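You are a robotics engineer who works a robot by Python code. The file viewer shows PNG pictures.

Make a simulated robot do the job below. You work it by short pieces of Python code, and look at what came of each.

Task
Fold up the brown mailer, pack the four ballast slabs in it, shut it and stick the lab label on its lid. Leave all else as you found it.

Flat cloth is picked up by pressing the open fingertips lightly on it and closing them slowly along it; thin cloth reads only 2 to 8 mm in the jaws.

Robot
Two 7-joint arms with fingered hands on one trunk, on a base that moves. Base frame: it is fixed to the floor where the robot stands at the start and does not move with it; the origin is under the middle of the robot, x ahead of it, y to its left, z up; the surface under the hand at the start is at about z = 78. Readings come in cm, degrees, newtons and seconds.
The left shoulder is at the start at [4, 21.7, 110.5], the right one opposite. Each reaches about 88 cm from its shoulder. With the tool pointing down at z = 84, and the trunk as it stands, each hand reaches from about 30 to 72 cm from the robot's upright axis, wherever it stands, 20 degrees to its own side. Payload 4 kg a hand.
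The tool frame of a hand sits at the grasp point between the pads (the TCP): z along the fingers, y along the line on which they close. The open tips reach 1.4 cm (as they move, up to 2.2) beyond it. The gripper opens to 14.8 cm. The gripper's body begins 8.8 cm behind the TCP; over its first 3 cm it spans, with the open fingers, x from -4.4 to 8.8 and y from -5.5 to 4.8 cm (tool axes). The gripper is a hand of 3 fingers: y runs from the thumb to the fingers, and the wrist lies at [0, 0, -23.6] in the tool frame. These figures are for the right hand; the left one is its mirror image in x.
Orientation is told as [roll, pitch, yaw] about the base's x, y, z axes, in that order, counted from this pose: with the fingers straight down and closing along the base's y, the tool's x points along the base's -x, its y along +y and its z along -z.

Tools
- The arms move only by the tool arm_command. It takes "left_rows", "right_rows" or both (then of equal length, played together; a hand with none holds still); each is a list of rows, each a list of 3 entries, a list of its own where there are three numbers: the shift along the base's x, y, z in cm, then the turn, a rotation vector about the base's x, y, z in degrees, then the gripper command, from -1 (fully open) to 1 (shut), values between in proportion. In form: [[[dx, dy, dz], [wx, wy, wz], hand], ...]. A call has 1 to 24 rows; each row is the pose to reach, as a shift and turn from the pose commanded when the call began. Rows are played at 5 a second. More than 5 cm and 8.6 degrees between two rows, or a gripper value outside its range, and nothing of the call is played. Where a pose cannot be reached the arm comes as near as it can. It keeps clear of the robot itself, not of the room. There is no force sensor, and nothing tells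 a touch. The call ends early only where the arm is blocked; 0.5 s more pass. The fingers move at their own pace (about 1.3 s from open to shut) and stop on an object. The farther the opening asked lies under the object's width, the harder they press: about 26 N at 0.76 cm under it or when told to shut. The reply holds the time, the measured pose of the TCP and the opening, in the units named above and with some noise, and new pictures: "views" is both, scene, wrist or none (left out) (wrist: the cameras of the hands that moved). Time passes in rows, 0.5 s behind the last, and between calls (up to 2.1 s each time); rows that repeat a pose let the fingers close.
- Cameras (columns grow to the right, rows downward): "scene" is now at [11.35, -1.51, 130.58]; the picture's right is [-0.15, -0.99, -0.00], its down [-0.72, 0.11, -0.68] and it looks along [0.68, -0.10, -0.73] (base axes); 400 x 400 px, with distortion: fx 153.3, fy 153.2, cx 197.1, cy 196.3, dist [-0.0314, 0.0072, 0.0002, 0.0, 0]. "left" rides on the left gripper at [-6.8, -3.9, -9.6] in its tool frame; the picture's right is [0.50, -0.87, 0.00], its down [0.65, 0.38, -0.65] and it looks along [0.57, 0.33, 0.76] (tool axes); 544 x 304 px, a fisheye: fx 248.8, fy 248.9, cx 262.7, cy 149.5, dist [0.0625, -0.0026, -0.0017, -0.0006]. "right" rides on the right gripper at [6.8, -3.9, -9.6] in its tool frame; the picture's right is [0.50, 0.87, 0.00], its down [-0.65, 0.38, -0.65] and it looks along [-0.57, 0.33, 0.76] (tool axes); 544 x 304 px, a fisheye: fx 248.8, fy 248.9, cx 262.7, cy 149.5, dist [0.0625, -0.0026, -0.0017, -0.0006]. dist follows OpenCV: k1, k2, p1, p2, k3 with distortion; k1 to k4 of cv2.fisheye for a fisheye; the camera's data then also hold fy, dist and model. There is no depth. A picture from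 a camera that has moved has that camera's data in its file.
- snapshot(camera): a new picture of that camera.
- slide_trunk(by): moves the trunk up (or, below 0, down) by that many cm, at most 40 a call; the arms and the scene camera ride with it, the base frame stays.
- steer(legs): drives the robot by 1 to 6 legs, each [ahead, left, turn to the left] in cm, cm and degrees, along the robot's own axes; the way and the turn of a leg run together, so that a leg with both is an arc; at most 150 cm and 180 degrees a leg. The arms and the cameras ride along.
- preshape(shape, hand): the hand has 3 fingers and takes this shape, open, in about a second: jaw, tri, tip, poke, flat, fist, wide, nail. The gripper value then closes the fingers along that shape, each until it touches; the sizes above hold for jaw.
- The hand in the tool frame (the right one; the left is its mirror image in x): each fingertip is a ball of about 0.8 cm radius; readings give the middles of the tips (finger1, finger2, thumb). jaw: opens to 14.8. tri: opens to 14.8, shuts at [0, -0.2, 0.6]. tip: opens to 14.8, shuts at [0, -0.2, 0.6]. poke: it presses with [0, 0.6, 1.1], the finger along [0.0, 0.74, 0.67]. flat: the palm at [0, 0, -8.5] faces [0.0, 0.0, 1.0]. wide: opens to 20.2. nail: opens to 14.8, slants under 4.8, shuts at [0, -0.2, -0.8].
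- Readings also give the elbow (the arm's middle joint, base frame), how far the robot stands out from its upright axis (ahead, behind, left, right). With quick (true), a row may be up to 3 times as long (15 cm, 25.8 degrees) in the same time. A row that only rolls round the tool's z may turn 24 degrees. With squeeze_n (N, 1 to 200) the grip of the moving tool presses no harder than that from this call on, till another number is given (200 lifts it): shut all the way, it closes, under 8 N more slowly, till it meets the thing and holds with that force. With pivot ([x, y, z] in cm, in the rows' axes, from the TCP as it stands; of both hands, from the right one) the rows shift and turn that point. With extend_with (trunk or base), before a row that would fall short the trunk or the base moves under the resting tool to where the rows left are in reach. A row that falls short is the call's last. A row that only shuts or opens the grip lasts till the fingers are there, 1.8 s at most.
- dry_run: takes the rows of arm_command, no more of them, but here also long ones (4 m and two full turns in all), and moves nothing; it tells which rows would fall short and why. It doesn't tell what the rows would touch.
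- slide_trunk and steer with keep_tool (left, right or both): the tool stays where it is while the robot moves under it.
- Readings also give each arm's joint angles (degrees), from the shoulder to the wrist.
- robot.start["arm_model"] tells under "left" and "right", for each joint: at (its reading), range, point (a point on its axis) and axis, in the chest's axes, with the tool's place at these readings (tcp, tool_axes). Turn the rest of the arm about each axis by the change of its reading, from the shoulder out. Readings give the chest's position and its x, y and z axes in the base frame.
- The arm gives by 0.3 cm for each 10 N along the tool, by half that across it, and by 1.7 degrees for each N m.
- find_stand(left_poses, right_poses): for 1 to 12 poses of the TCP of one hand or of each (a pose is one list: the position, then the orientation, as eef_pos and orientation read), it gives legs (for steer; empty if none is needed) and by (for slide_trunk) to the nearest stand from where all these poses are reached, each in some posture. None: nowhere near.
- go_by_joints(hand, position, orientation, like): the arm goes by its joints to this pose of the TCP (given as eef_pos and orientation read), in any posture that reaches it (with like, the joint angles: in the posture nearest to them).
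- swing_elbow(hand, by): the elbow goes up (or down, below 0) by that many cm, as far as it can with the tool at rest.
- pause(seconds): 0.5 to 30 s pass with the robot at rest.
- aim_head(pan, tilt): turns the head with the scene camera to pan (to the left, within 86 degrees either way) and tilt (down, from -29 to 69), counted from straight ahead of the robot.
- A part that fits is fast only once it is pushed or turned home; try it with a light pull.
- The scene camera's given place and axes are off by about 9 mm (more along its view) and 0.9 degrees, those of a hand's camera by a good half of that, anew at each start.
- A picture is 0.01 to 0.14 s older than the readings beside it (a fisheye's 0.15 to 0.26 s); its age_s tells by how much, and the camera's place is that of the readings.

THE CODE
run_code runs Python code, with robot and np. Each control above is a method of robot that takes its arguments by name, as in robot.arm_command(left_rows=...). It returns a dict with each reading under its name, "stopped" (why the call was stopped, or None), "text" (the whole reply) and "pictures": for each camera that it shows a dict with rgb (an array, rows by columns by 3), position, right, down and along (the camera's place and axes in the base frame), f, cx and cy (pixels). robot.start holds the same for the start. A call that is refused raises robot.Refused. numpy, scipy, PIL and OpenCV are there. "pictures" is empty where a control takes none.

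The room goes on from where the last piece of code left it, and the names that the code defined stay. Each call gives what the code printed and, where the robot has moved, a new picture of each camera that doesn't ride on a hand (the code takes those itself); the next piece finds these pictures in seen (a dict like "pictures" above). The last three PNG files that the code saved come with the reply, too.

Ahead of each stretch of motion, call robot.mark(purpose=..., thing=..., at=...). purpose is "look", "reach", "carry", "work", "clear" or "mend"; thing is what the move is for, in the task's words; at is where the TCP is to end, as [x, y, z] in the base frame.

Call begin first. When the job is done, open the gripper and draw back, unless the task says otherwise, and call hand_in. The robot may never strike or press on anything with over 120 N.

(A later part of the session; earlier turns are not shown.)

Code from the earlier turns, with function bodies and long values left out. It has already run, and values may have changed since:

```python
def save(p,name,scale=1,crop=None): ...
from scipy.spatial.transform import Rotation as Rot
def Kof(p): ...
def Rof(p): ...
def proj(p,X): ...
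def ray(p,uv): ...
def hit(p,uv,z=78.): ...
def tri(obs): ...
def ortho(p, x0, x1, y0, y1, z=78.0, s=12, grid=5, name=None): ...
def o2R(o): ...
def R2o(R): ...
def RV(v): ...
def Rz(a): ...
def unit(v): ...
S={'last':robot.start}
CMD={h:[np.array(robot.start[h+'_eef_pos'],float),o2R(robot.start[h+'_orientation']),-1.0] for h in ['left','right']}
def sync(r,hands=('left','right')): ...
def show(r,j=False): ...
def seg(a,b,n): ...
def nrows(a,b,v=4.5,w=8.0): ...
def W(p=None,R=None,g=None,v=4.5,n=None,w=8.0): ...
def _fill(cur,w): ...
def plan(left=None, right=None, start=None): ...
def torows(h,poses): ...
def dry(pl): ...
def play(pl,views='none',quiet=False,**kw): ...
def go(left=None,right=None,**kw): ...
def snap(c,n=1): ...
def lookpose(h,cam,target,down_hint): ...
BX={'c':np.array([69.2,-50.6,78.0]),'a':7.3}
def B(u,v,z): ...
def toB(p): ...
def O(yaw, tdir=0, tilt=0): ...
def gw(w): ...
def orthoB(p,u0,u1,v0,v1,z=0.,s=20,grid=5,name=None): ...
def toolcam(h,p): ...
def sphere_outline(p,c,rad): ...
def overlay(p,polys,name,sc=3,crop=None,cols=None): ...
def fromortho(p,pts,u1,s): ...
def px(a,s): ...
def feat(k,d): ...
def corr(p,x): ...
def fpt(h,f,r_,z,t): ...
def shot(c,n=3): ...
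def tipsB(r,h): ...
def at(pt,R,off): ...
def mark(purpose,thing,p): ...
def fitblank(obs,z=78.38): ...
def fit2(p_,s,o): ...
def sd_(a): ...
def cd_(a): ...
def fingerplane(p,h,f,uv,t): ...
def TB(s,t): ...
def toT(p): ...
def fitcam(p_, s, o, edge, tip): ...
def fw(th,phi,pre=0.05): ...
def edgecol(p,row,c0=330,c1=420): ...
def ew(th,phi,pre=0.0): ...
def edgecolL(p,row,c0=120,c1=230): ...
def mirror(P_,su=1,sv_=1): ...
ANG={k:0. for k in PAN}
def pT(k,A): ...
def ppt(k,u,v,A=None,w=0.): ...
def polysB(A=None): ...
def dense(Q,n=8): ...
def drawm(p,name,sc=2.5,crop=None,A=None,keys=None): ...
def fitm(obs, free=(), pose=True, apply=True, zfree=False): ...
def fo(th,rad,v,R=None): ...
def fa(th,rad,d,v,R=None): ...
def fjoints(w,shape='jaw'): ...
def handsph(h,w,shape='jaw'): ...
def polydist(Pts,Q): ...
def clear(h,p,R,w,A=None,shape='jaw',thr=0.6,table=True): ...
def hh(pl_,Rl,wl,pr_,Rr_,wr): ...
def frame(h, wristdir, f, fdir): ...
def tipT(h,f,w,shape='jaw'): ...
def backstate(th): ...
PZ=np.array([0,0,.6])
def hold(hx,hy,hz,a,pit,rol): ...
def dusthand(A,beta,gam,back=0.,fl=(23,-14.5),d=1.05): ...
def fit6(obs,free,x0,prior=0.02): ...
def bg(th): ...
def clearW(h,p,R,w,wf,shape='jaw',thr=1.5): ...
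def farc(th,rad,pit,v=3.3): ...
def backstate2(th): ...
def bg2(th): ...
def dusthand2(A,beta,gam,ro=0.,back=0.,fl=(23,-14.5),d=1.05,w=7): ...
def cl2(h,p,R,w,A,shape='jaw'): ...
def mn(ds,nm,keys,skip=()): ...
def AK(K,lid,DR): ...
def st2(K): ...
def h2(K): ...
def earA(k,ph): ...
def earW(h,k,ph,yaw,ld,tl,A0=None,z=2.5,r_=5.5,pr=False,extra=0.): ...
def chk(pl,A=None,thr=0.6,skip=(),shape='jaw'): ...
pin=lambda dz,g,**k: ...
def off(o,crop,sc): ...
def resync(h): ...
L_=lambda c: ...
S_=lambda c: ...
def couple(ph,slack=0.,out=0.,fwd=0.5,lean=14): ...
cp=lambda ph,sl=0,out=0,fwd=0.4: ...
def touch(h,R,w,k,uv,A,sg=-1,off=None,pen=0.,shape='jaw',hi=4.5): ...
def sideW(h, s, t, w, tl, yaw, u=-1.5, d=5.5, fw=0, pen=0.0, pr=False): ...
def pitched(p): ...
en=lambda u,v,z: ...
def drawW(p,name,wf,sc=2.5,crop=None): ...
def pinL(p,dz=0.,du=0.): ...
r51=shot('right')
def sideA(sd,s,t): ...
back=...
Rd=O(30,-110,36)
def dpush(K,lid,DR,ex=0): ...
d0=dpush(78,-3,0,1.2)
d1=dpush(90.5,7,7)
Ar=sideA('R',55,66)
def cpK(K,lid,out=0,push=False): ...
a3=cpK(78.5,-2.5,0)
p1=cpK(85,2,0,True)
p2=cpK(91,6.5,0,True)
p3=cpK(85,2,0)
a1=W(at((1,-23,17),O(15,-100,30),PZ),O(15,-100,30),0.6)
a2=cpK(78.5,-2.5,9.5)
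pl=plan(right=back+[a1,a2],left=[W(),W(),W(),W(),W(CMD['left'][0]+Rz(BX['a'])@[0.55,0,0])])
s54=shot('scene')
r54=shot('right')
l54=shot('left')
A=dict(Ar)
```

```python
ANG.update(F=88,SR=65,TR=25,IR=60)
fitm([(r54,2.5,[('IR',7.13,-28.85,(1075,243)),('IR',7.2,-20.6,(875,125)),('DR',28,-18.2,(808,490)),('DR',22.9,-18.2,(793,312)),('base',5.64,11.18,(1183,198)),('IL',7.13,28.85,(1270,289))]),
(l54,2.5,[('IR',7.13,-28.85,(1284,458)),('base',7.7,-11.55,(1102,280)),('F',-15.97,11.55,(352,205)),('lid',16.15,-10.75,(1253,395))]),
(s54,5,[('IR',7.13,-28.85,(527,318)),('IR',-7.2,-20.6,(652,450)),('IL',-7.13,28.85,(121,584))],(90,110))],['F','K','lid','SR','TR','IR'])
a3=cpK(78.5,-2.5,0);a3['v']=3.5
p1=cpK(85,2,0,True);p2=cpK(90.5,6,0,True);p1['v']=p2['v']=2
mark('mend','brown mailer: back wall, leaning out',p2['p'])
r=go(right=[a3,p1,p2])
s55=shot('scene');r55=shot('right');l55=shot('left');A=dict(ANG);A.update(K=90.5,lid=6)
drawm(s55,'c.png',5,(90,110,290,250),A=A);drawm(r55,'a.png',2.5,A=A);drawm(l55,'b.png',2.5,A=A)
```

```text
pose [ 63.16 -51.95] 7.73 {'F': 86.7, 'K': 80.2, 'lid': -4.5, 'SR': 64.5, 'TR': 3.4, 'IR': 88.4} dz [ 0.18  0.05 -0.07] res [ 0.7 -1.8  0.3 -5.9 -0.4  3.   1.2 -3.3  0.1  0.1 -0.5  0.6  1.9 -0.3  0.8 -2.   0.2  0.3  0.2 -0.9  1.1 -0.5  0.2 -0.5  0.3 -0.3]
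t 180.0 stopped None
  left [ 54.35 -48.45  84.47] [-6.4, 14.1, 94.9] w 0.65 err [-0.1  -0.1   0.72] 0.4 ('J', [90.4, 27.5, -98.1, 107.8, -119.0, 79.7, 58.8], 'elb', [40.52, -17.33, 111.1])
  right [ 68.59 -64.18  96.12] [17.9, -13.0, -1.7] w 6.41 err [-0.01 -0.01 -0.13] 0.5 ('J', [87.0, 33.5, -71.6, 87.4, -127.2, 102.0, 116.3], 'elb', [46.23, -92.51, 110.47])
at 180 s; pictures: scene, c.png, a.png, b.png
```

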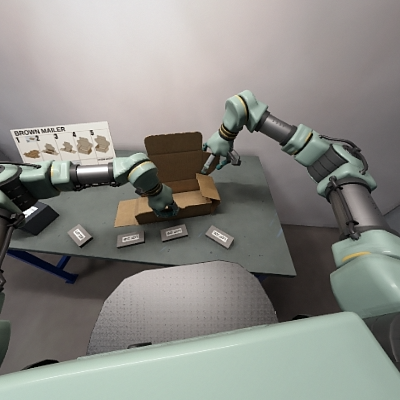

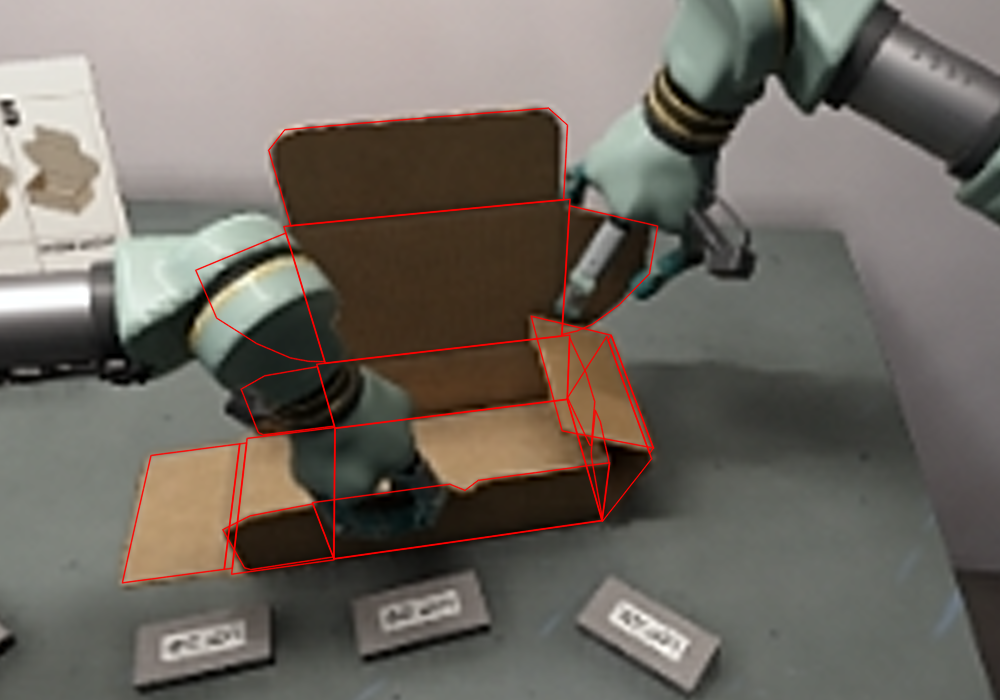

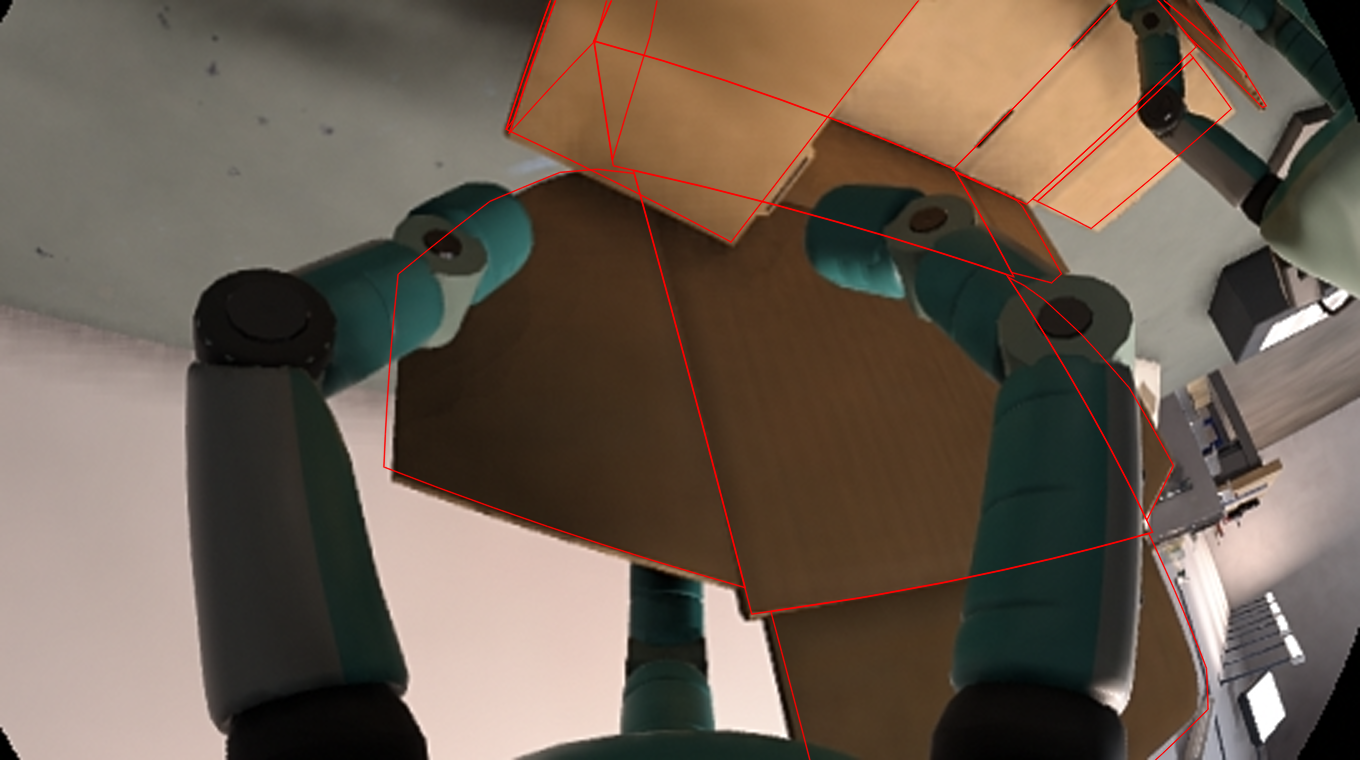

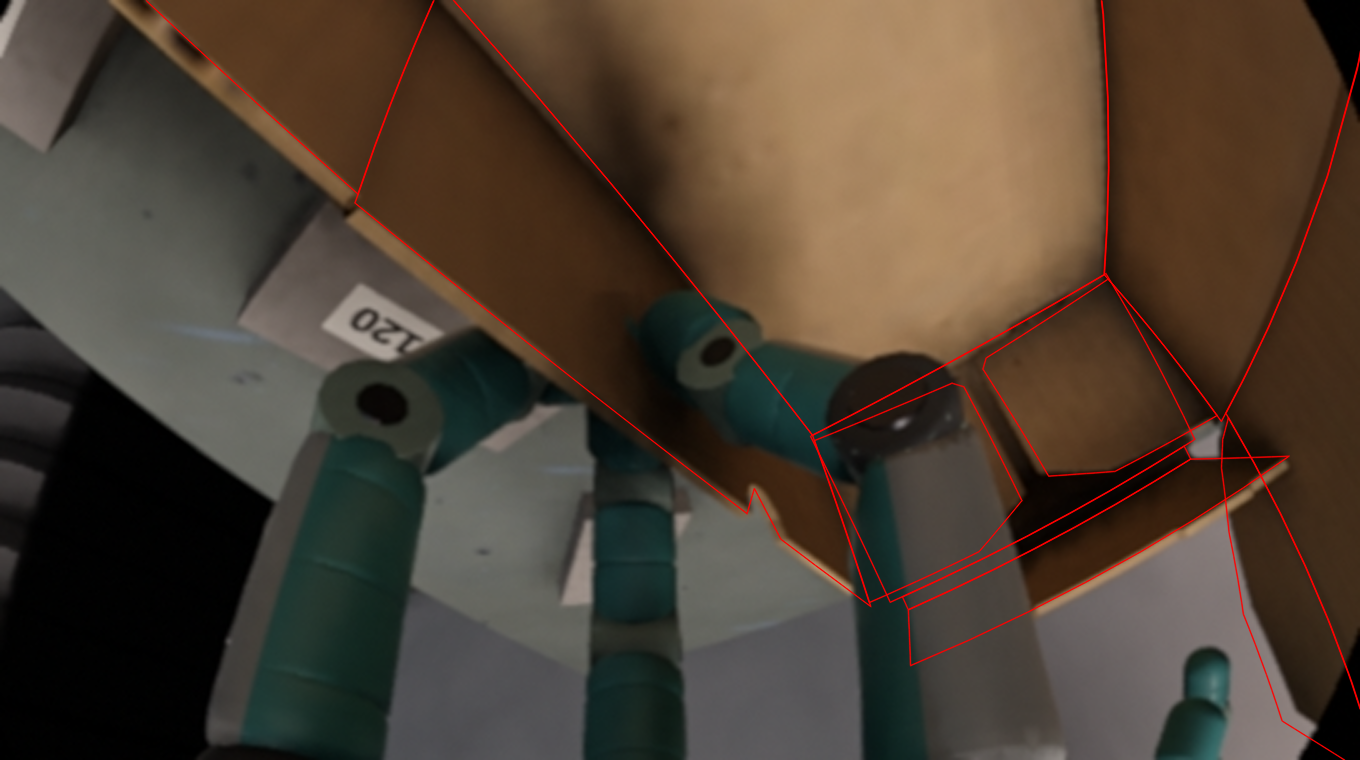

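```python
r55=shot('right',6)
save(r55,'a.png',10,(185,0,285,80));save(r54,'b.png',10,(320,0,420,80));save(r51,'c.png',10,(25,50,125,130))
```

```text
at 180 s; pictures: a.png, b.png, c.png
```

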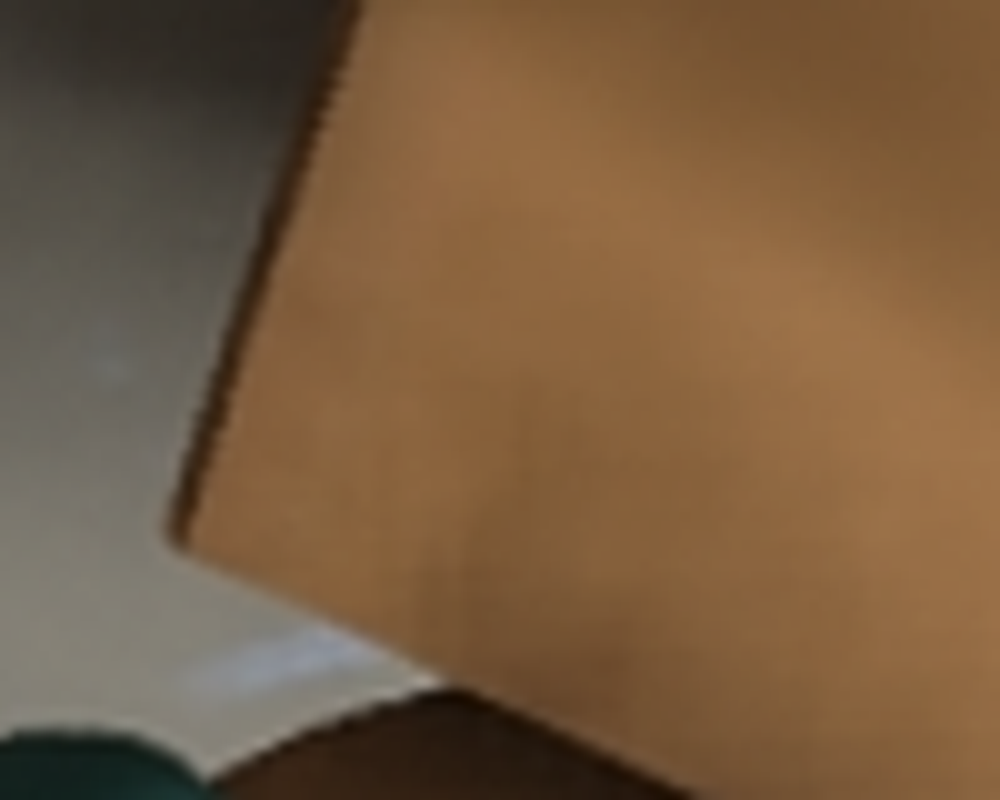

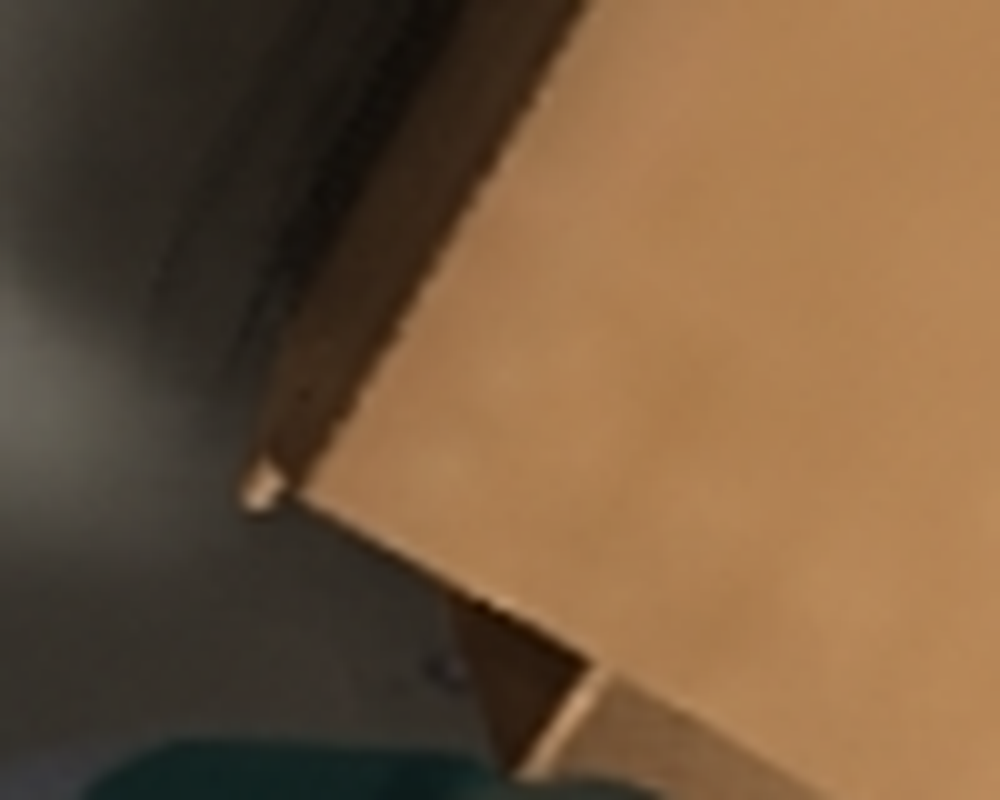

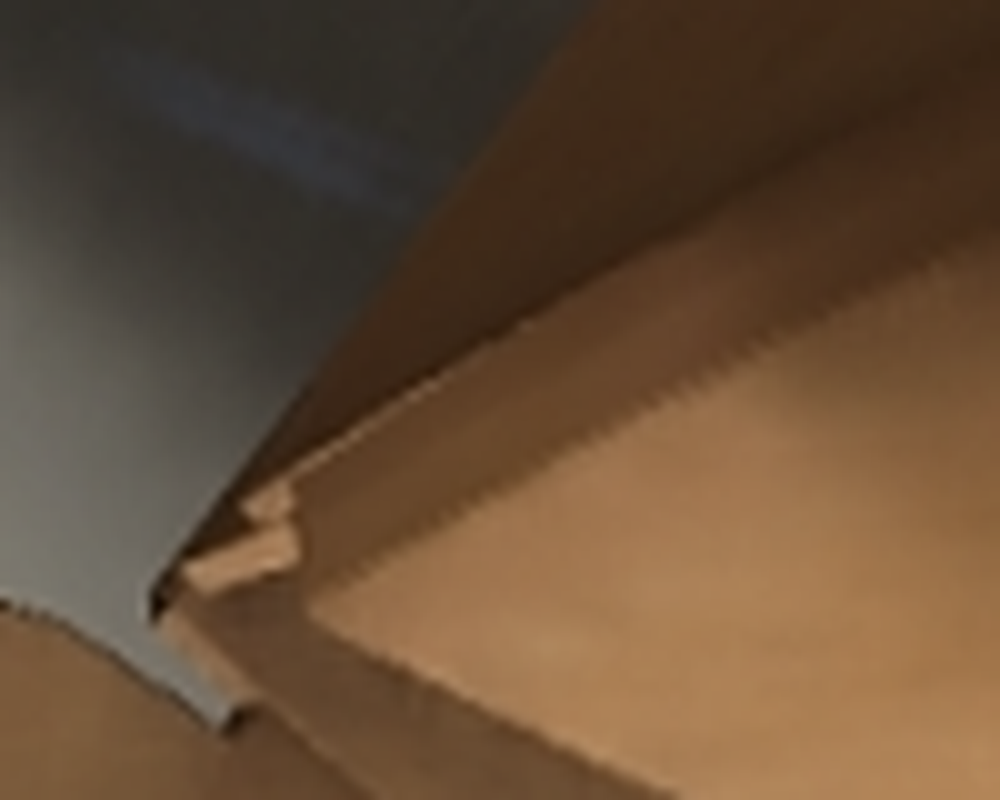

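```python
def sideA2(sd,s,t,Tt=((92,120,150,180),(3,18,35,62))):
    A=dict(ANG);t1=np.interp(t,*Tt);A.update({'S'+sd:s,'T'+sd:t1,'I'+sd:t-t1})
    if s>80: A.update({'FE'+sd:90,'KE'+sd:90})
    return A
def rollW(h,s,t,zt,d=5.,sl_f=0.,sl_t=0.,u=-0.6,pr=False,fw=3,**kw):
    sd='R' if h=='right' else 'L';m=1 if h=='right' else -1;A=sideA2(sd,s,t,**kw)
    a=ppt('S'+sd,u,-m*(11.55+zt),A,w=-0.93-sl_t);b=ppt('I'+sd,u,-m*(20.6+d),A,w=-0.93-sl_f)
    e=unit(b-a);rt=np.linalg.norm(b-a)/1.5;w=max(2*(rt-.8),0);c=a+e*rt
    up=unit(np.array([0,0,1.])-e*e[2]);wd=up*cd_(fw)-np.array([1,0,0])*sd_(fw)
    R=frame(h,wd,'th',-e);p=at(c,R,PZ)
    if pr:
        o='left' if m>0 else 'right';ds,nn=cl2(h,p,R,w,A)
        print(s,t,np.round(a,1),np.round(b,1),round(w,1),'tilt',round(np.degrees(np.arcsin(e[2]))),mn(ds,nn,['D'+sd,'lid','K','tuck']),mn(ds,nn,['F']),mn(ds,nn,['S'+sd,'T'+sd],('thtip',)),mn(ds,nn,['I'+sd],('f1tip','f2tip')),hh(*(CMD[o][0],CMD[o][1],0.3,p,R,w) if m>0 else (p,R,w,CMD[o][0],CMD[o][1],0.3)))
    return W(p,R,gw(w),v=2.0)
ANG.update(K=86,lid=3,DR=0)
RW=[rollW('right',*x,pr=True) for x in [(64.5,92,6.5,5,1.5,1.3),(66,92,6.5,5,0.5,0),(78,92,6.7,5,0.3),(90,96,6.7),(90,111,6.5),(90,126,6.2),(90,141,5.6),(90,156,4.8),(90,170,4.2),(90,180,4.0)]]
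p3=cpK(86,3,0);p3['v']=1.2;p4=cpK(86,3,9);p4['v']=4
m1=W(RW[0]['p']+Rz(BX['a'])@[0,-5,4],RW[0]['R'],RW[0]['g'])
RW[0]['v']=3
pl=plan(right=[p3,p4,m1,RW[0]]);chk(pl,sideA2('R',64.5,92),thr=0.8);d=dry(plan(right=[p3,p4,m1]+RW))
```

```text
64.5 92 [ -0.6 -16.4   5.2] [ -0.6 -11.8  12.7] 10.1 tilt 59 (2.3, 'DR:f2L2') (3.8, 'F:f1tip') (2.2, 'SR:thL1') (2.3, 'IR:f1L1') (13.2, 'f2L2', 'f1tip')
66 92 [ -0.6 -15.    5.9] [ -0.6 -11.1  11.8] 7.9 tilt 56 (2.6, 'DR:f2L2') (3.8, 'F:f1tip') (1.0, 'SR:thL1') (1.3, 'IR:f1L1') (12.9, 'f2L2', 'f1tip')
78 92 [ -0.6 -13.9   6.7] [-0.6 -8.7 11.2] 7.6 tilt 42 (2.7, 'DR:f2L2') (3.5, 'F:f1tip') (1.0, 'SR:thL1') (1.1, 'IR:f1L1') (10.8, 'f2L2', 'f1tip')
90 96 [ -0.6 -12.5   7. ] [-0.6 -6.4  9.7] 7.3 tilt 24 (2.7, 'lid:f2L2') (2.9, 'F:f1L1') (1.0, 'SR:thL1') (0.9, 'IR:f1L1') (8.7, 'f2L2', 'f1L1')
90 111 [ -0.6 -12.5   6.8] [-0.6 -6.4  8.4] 6.8 tilt 15 (2.8, 'lid:f2L2') (2.3, 'F:f1L1') (0.9, 'SR:thL1') (0.8, 'IR:f1L1') (8.3, 'f2L2', 'f1L2')
90 126 [ -0.6 -12.5   6.5] [-0.6 -6.7  7.1] 6.1 tilt 6 (2.9, 'lid:f2L2') (2.0, 'F:f1L2') (0.8, 'SR:thL1') (0.8, 'IR:f1L1') (7.9, 'f2L2', 'f1L2')
90 141 [ -0.6 -12.5   5.9] [-0.6 -7.4  6. ] 5.2 tilt 1 (3.2, 'lid:f2L2') (1.9, 'F:f1L2') (0.7, 'SR:thL1') (0.8, 'IR:f1L1') (8.0, 'f2L2', 'f1L2')
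90 156 [ -0.6 -12.5   5.1] [-0.6 -8.2  5. ] 4.0 tilt -1 (3.5, 'lid:f2L2') (1.8, 'F:f1L2') (0.7, 'SR:thL1') (0.7, 'IR:f1L1') (8.7, 'f2L2', 'f1L2')
90 170 [ -0.6 -12.5   4.5] [-0.6 -9.2  4.3] 2.7 tilt -3 (3.8, 'lid:f2L2') (2.1, 'F:f1L2') (0.7, 'SR:thL1') (0.6, 'IR:f1L1') (9.6, 'f2L2', 'f1L2')
90 180 [ -0.6 -12.5   4.3] [ -0.6 -10.    4. ] 1.7 tilt -7 (4.1, 'lid:f2L2') (2.3, 'F:f1L2') (0.6, 'SR:f1tip') (0.5, 'IR:f1L1') (9.4, 'wrist', 'wrist')
0  right [  4.8 -12.8  18.3] {'DR:f2tip': -0.9, 'DR:f2L1': -0.6, 'lid:f2tip': -0.4, 'DR:f2L2': -0.4, 'lid:f2L1': -0.3, 'lid:f2L2': -0.0, 'tuck:f2L2': 0.5}
1  right [  5.8 -12.8  18.3] {'DR:f2tip': 0.1, 'lid:f2tip': 0.2, 'DR:f2L1': 0.4, 'lid:f2L1': 0.5, 'DR:f2L2': 0.7}
7  right [  4.3 -20.8  17. ] {'DR:f2tip': -0.0, 'DR:f2L1': 0.3}
8  right [  3.1 -20.3  16.4] {'DR:f2L1': 0.1, 'DR:f2tip': 0.1}
9  right [  1.8 -19.8  15.8] {'DR:f2L1': 0.8}
29 rows; every row is in reach
right fingertips at the last pose, as now bent (base frame): [[60.4, -61.3, 81.7], [67.3, -60.3, 82.0], [64.5, -66.7, 82.5]]
at 180 s; pictures: scene
```

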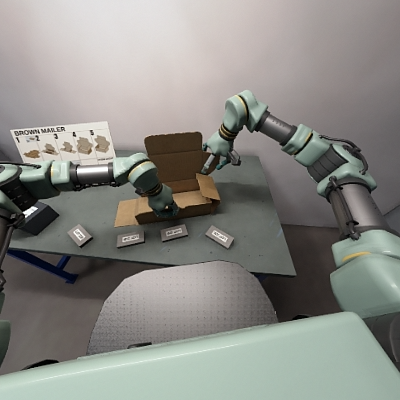

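```python
p4=cpK(86,3,10);p4['v']=4
m0=W(p4['p']+Rz(BX['a'])@[-5.5,-0.5,-1],None,None)
m0['R']=Rot.from_rotvec(Rot.from_matrix(RW[0]['R']@p4['R'].T).as_rotvec()*0.3).as_matrix()@p4['R']
pl=plan(right=[p3,p4,m0,m1,RW[0]]);chk(pl,sideA2('R',64.5,92),thr=0.8)
mark('reach','brown mailer: right side wall',RW[0]['p'])
r=play(pl)
s56=shot('scene');r56=shot('right');l56=shot('left');A=sideA2('R',64.5,92)
drawm(s56,'c.png',5,(90,110,290,250),A=A);drawm(r56,'a.png',2.5,A=A);drawm(l56,'b.png',2.5,A=A)
```

```text
0  right [  4.8 -12.8  18.3] {'DR:f2tip': -0.9, 'DR:f2L1': -0.6, 'lid:f2tip': -0.4, 'DR:f2L2': -0.4, 'lid:f2L1': -0.3, 'lid:f2L2': -0.0, 'tuck:f2L2': 0.5}
1  right [  5.8 -12.8  18.3] {'DR:f2tip': 0.1, 'lid:f2tip': 0.2, 'DR:f2L1': 0.4, 'lid:f2L1': 0.5, 'DR:f2L2': 0.7}
t 184.4 stopped None
  left [ 54.36 -48.45  84.47] [-6.4, 14.0, 95.0] w 0.65 err [-0.09 -0.1   0.72] 0.3 ('J', [90.4, 27.5, -98.1, 107.7, -119.0, 79.6, 58.8], 'elb', [40.52, -17.33, 111.1])
  right [ 64.47 -65.81  88.42] [59.2, -1.2, 5.2] w 9.86 err [ 0.08 -0.07 -0.1 ] 0.6 ('J', [57.8, 41.3, -50.5, 76.7, -89.1, 87.3, 85.4], 'elb', [40.34, -97.36, 97.42])
at 184 s; pictures: scene, c.png, a.png, b.png
```

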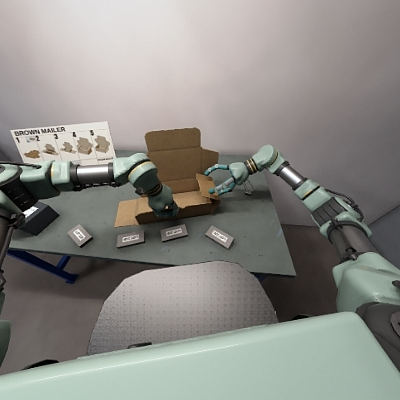

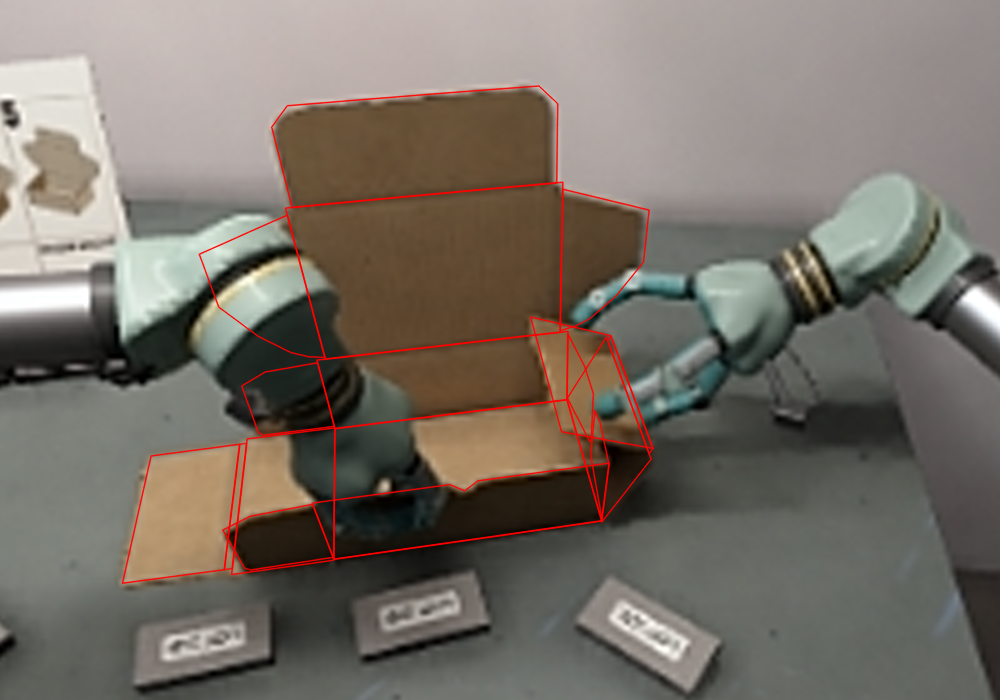

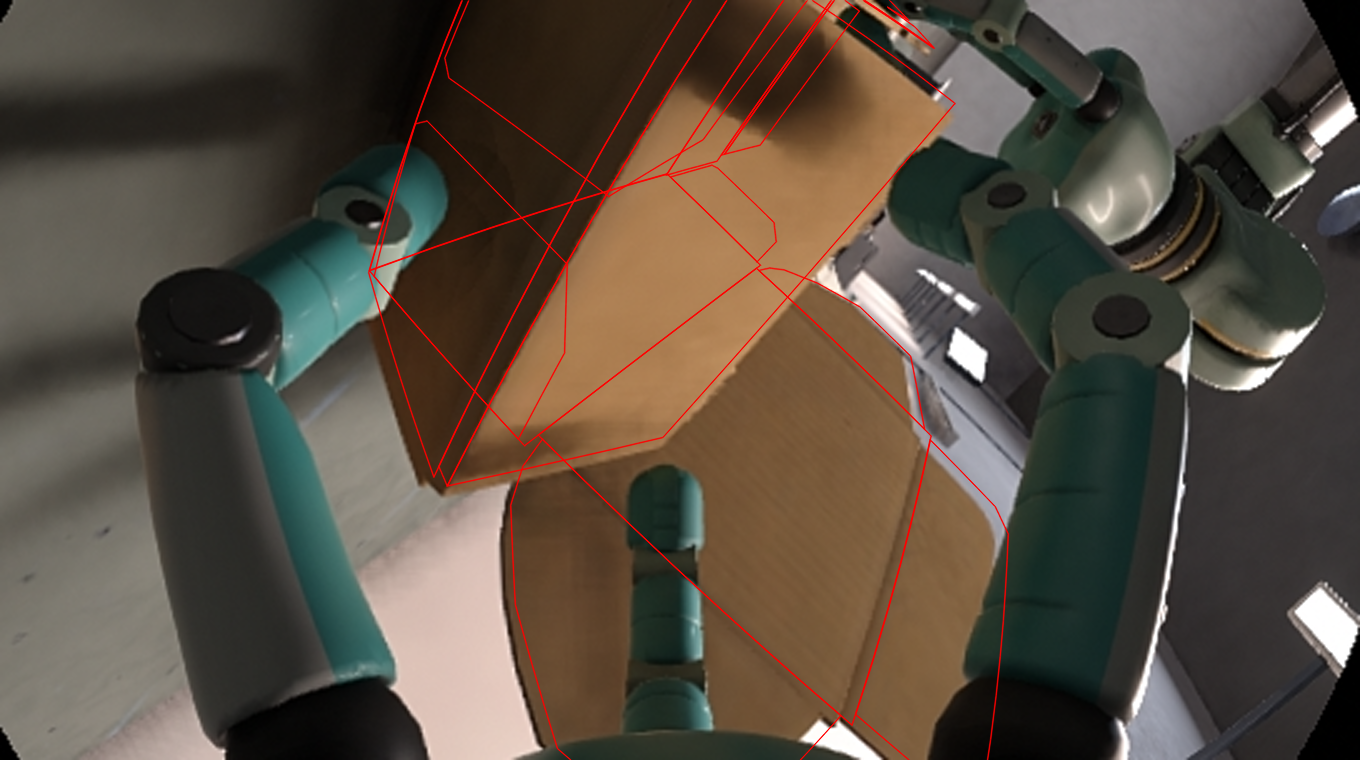

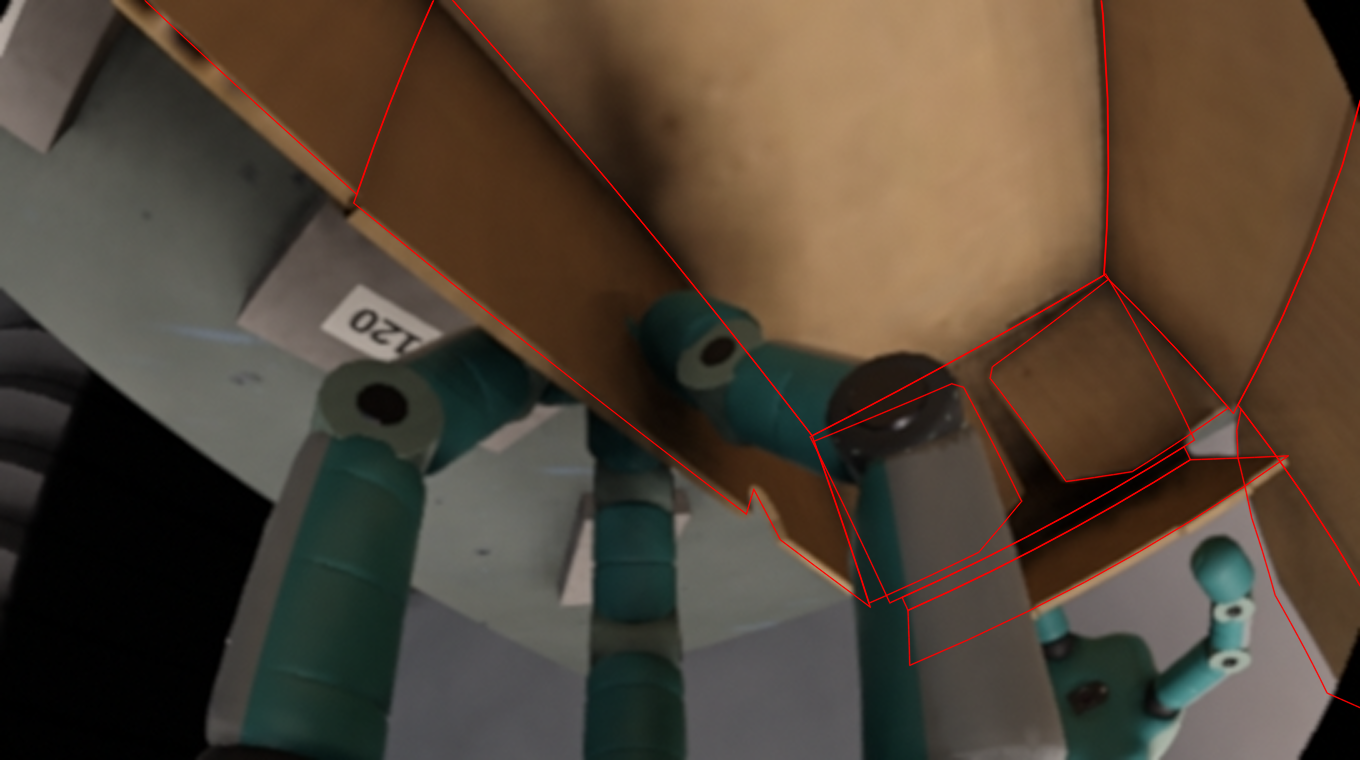

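```python
mark('work','brown mailer: right side wall',RW[-1]['p'])
r=go(right=RW[1:6])
r57=shot('right');l57=shot('left');A=sideA2('R',90,126)
drawm(r57,'a.png',2.5,A=A);drawm(l57,'b.png',2.5,A=A)
print(tipsB(r,'right'),(1-RW[5]['g'])*7.4)
```

```text
t 187.1 stopped None
  left [ 54.37 -48.45  84.47] [-6.4, 14.0, 94.9] w 0.65 err [-0.08 -0.1   0.72] 0.3 ('J', [90.3, 27.5, -98.2, 107.7, -119.1, 79.6, 58.8], 'elb', [40.83, -17.47, 111.08])
  right [ 63.89 -60.97  85.65] [6.1, -3.0, 7.0] w 4.99 err [ 0.18 -0.31  0.14] 0.4 ('J', [84.4, 25.2, -84.4, 84.9, -127.4, 103.8, 115.3], 'elb', [48.24, -87.18, 108.29])
[[ -2.58  -7.66   7.24]
 [  1.48  -7.9    7.6 ]
 [ -0.42 -12.58   6.67]] 6.122704902278029
at 187 s; pictures: scene, a.png, b.png
```

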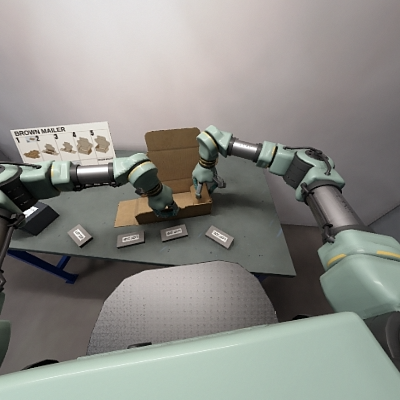

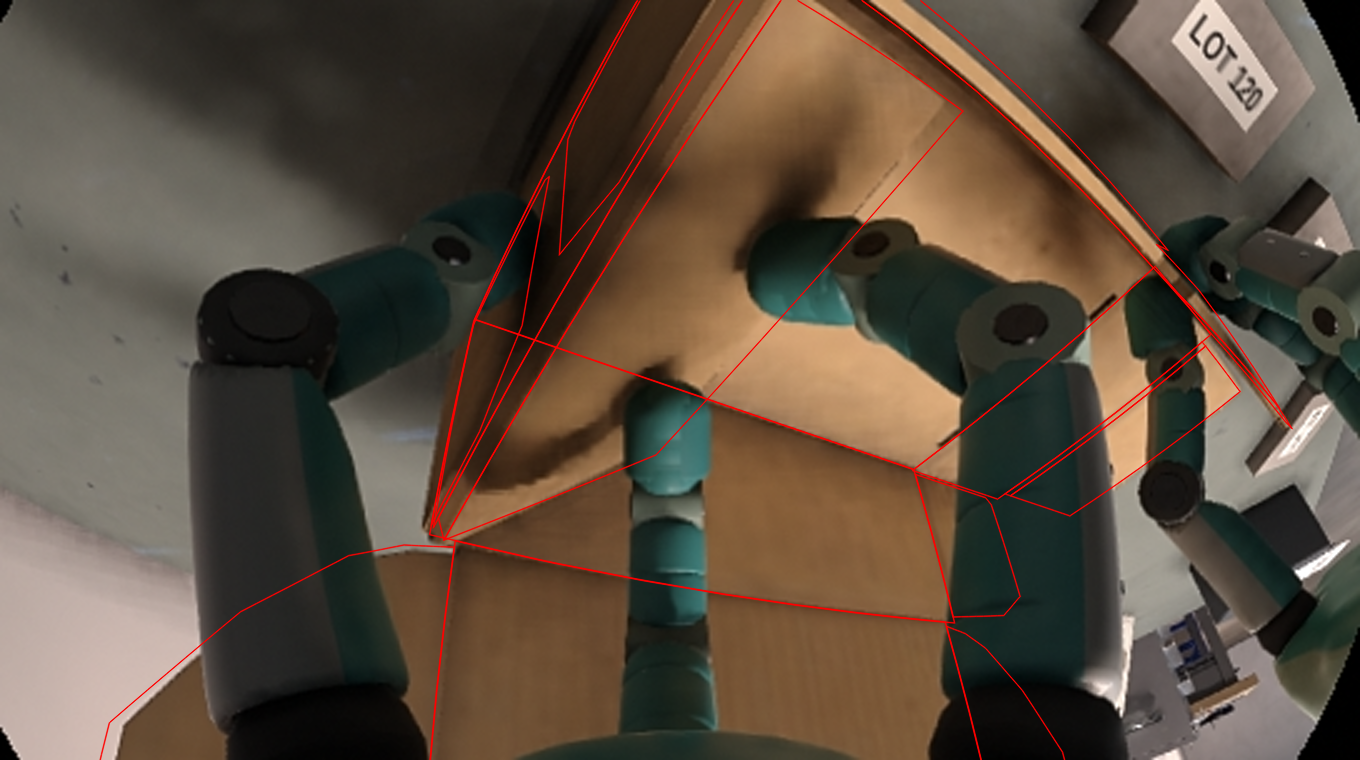

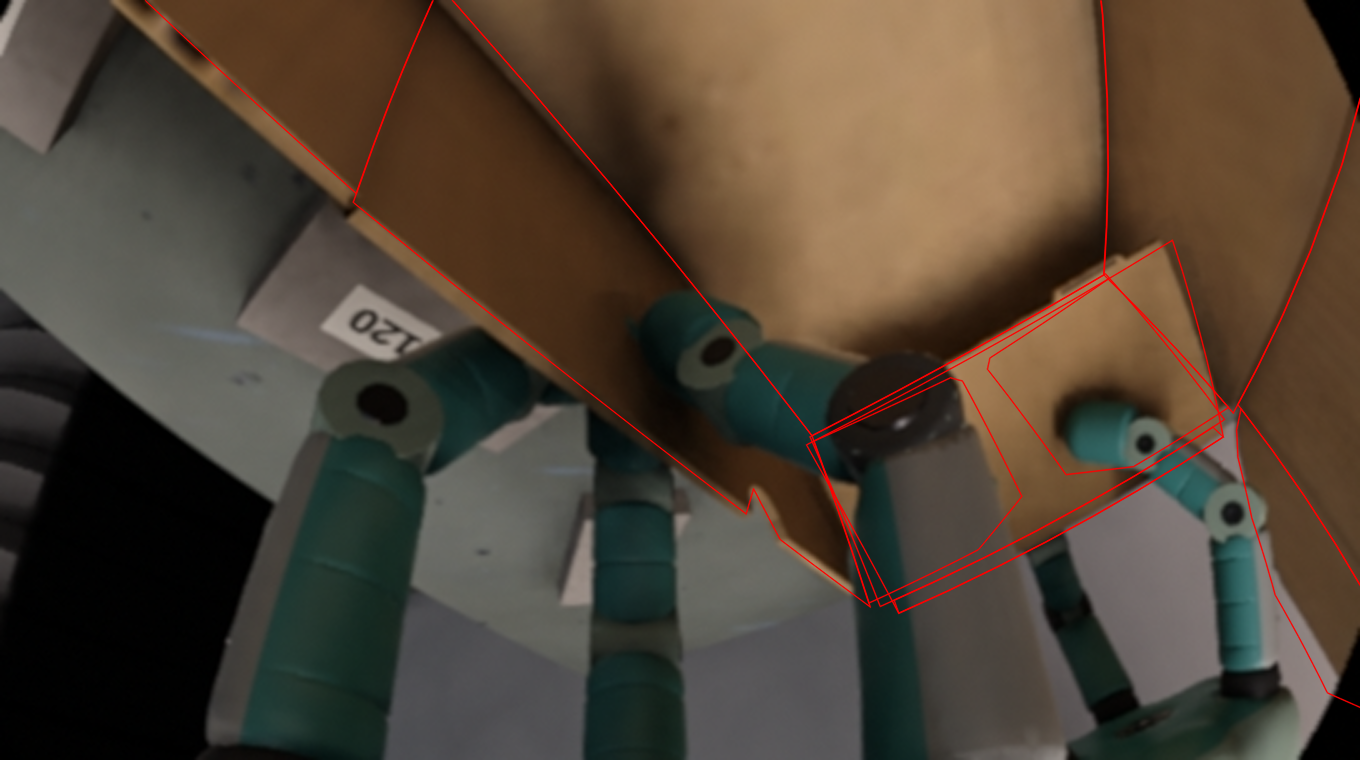

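```python
r=go(right=RW[6:8])
r58=shot('right');l58=shot('left');A=sideA2('R',90,156)
drawm(r58,'a.png',2.5,A=A);drawm(l58,'b.png',2.5,A=A)
print(tipsB(r,'right'),(1-RW[7]['g'])*7.4)
```

```text
t 188.2 stopped None
  left [ 54.37 -48.41  84.46] [-6.4, 13.9, 95.0] w 0.66 err [-0.08 -0.06  0.71] 0.3 ('J', [90.4, 27.6, -98.2, 107.7, -119.1, 79.7, 58.8], 'elb', [40.69, -17.06, 111.16])
  right [ 64.13 -61.87  83.87] [-1.4, -3.3, 7.2] w 2.74 err [ 0.3  -0.28  0.23] 0.7 ('J', [85.7, 22.6, -89.7, 83.6, -131.2, 106.3, 115.9], 'elb', [48.25, -85.89, 108.79])
[[ -1.11  -9.7    6.06]
 [  0.13  -9.72   6.14]
 [ -0.4  -12.25   5.6 ]] 4.047482537989666
at 189 s; pictures: scene, a.png, b.png
```

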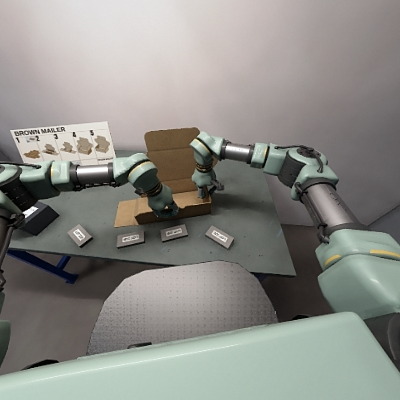

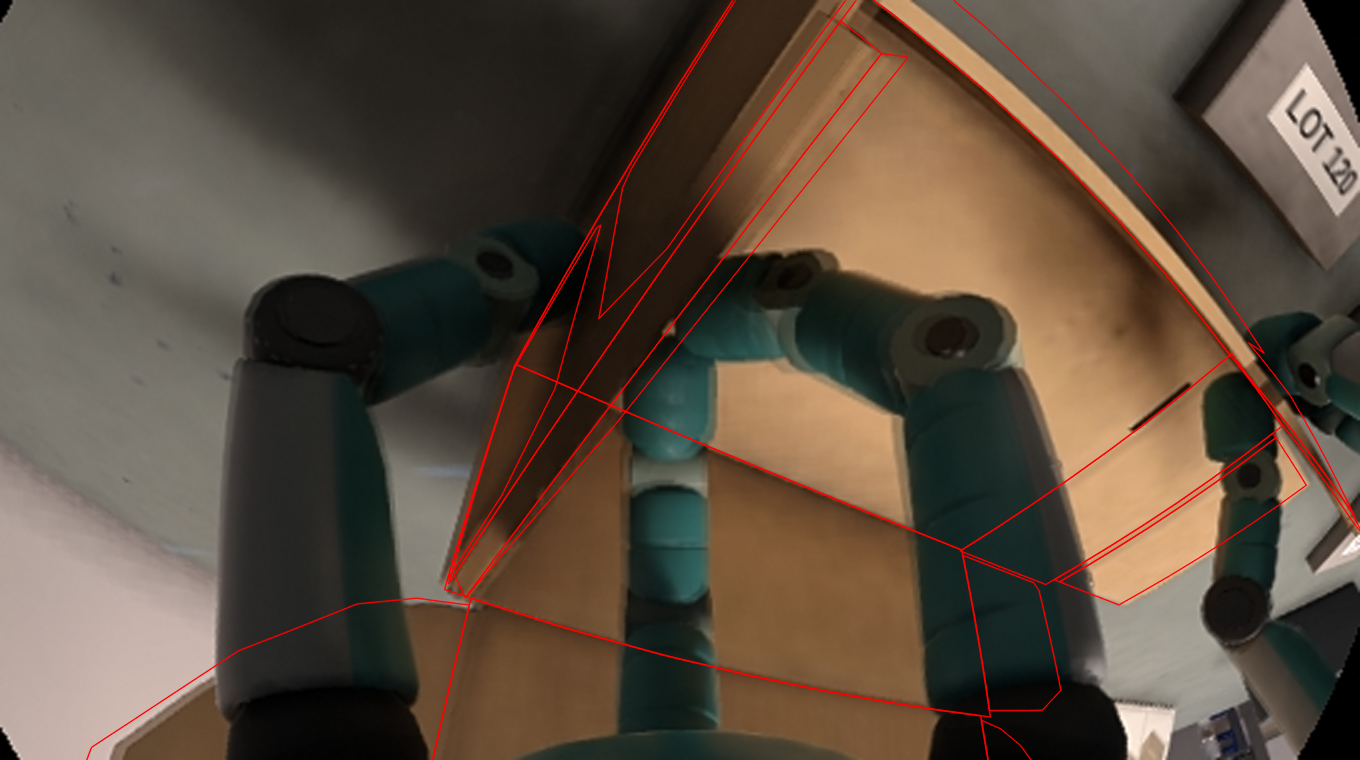

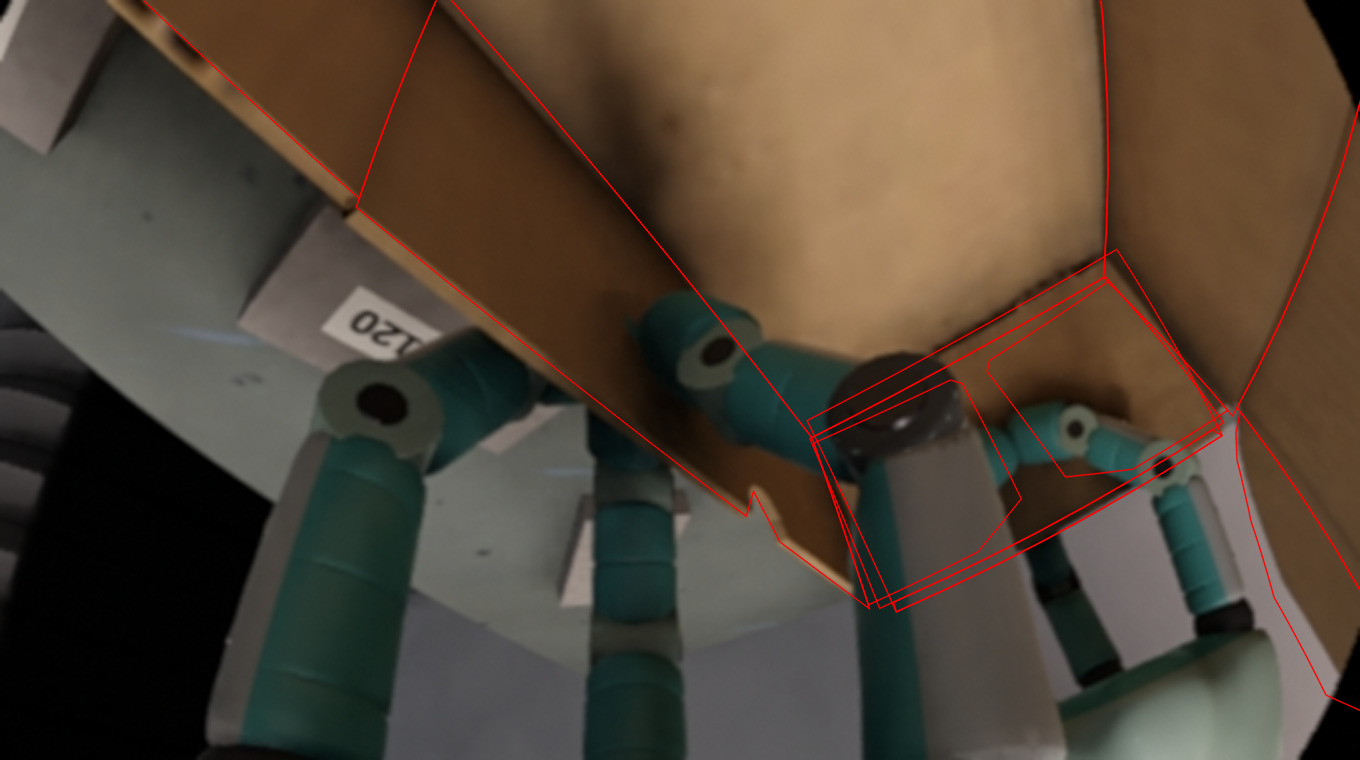

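```python
r59=shot('right');l59=shot('left',6);A=sideA2('R',90,180,Tt=((0,180),(0,90)))
drawm(r59,'a.png',2.5,A=A);drawm(l59,'b.png',7,(350,80,510,240),A=A,keys=['IR','base']);save(l59,'c.png',7,(350,80,510,240))
d=robot.dry_run(right_rows=[[[0,0,0],[0,0,0],float(CMD['right'][2])]]);print(d['text'])
```

```text
every row is in reach
right fingertips at the last pose, as now bent (base frame): [[63.2, -61.5, 83.8], [64.4, -61.3, 83.8], [64.2, -63.9, 83.3]]
at 189 s; pictures: scene, a.png, b.png, c.png
```

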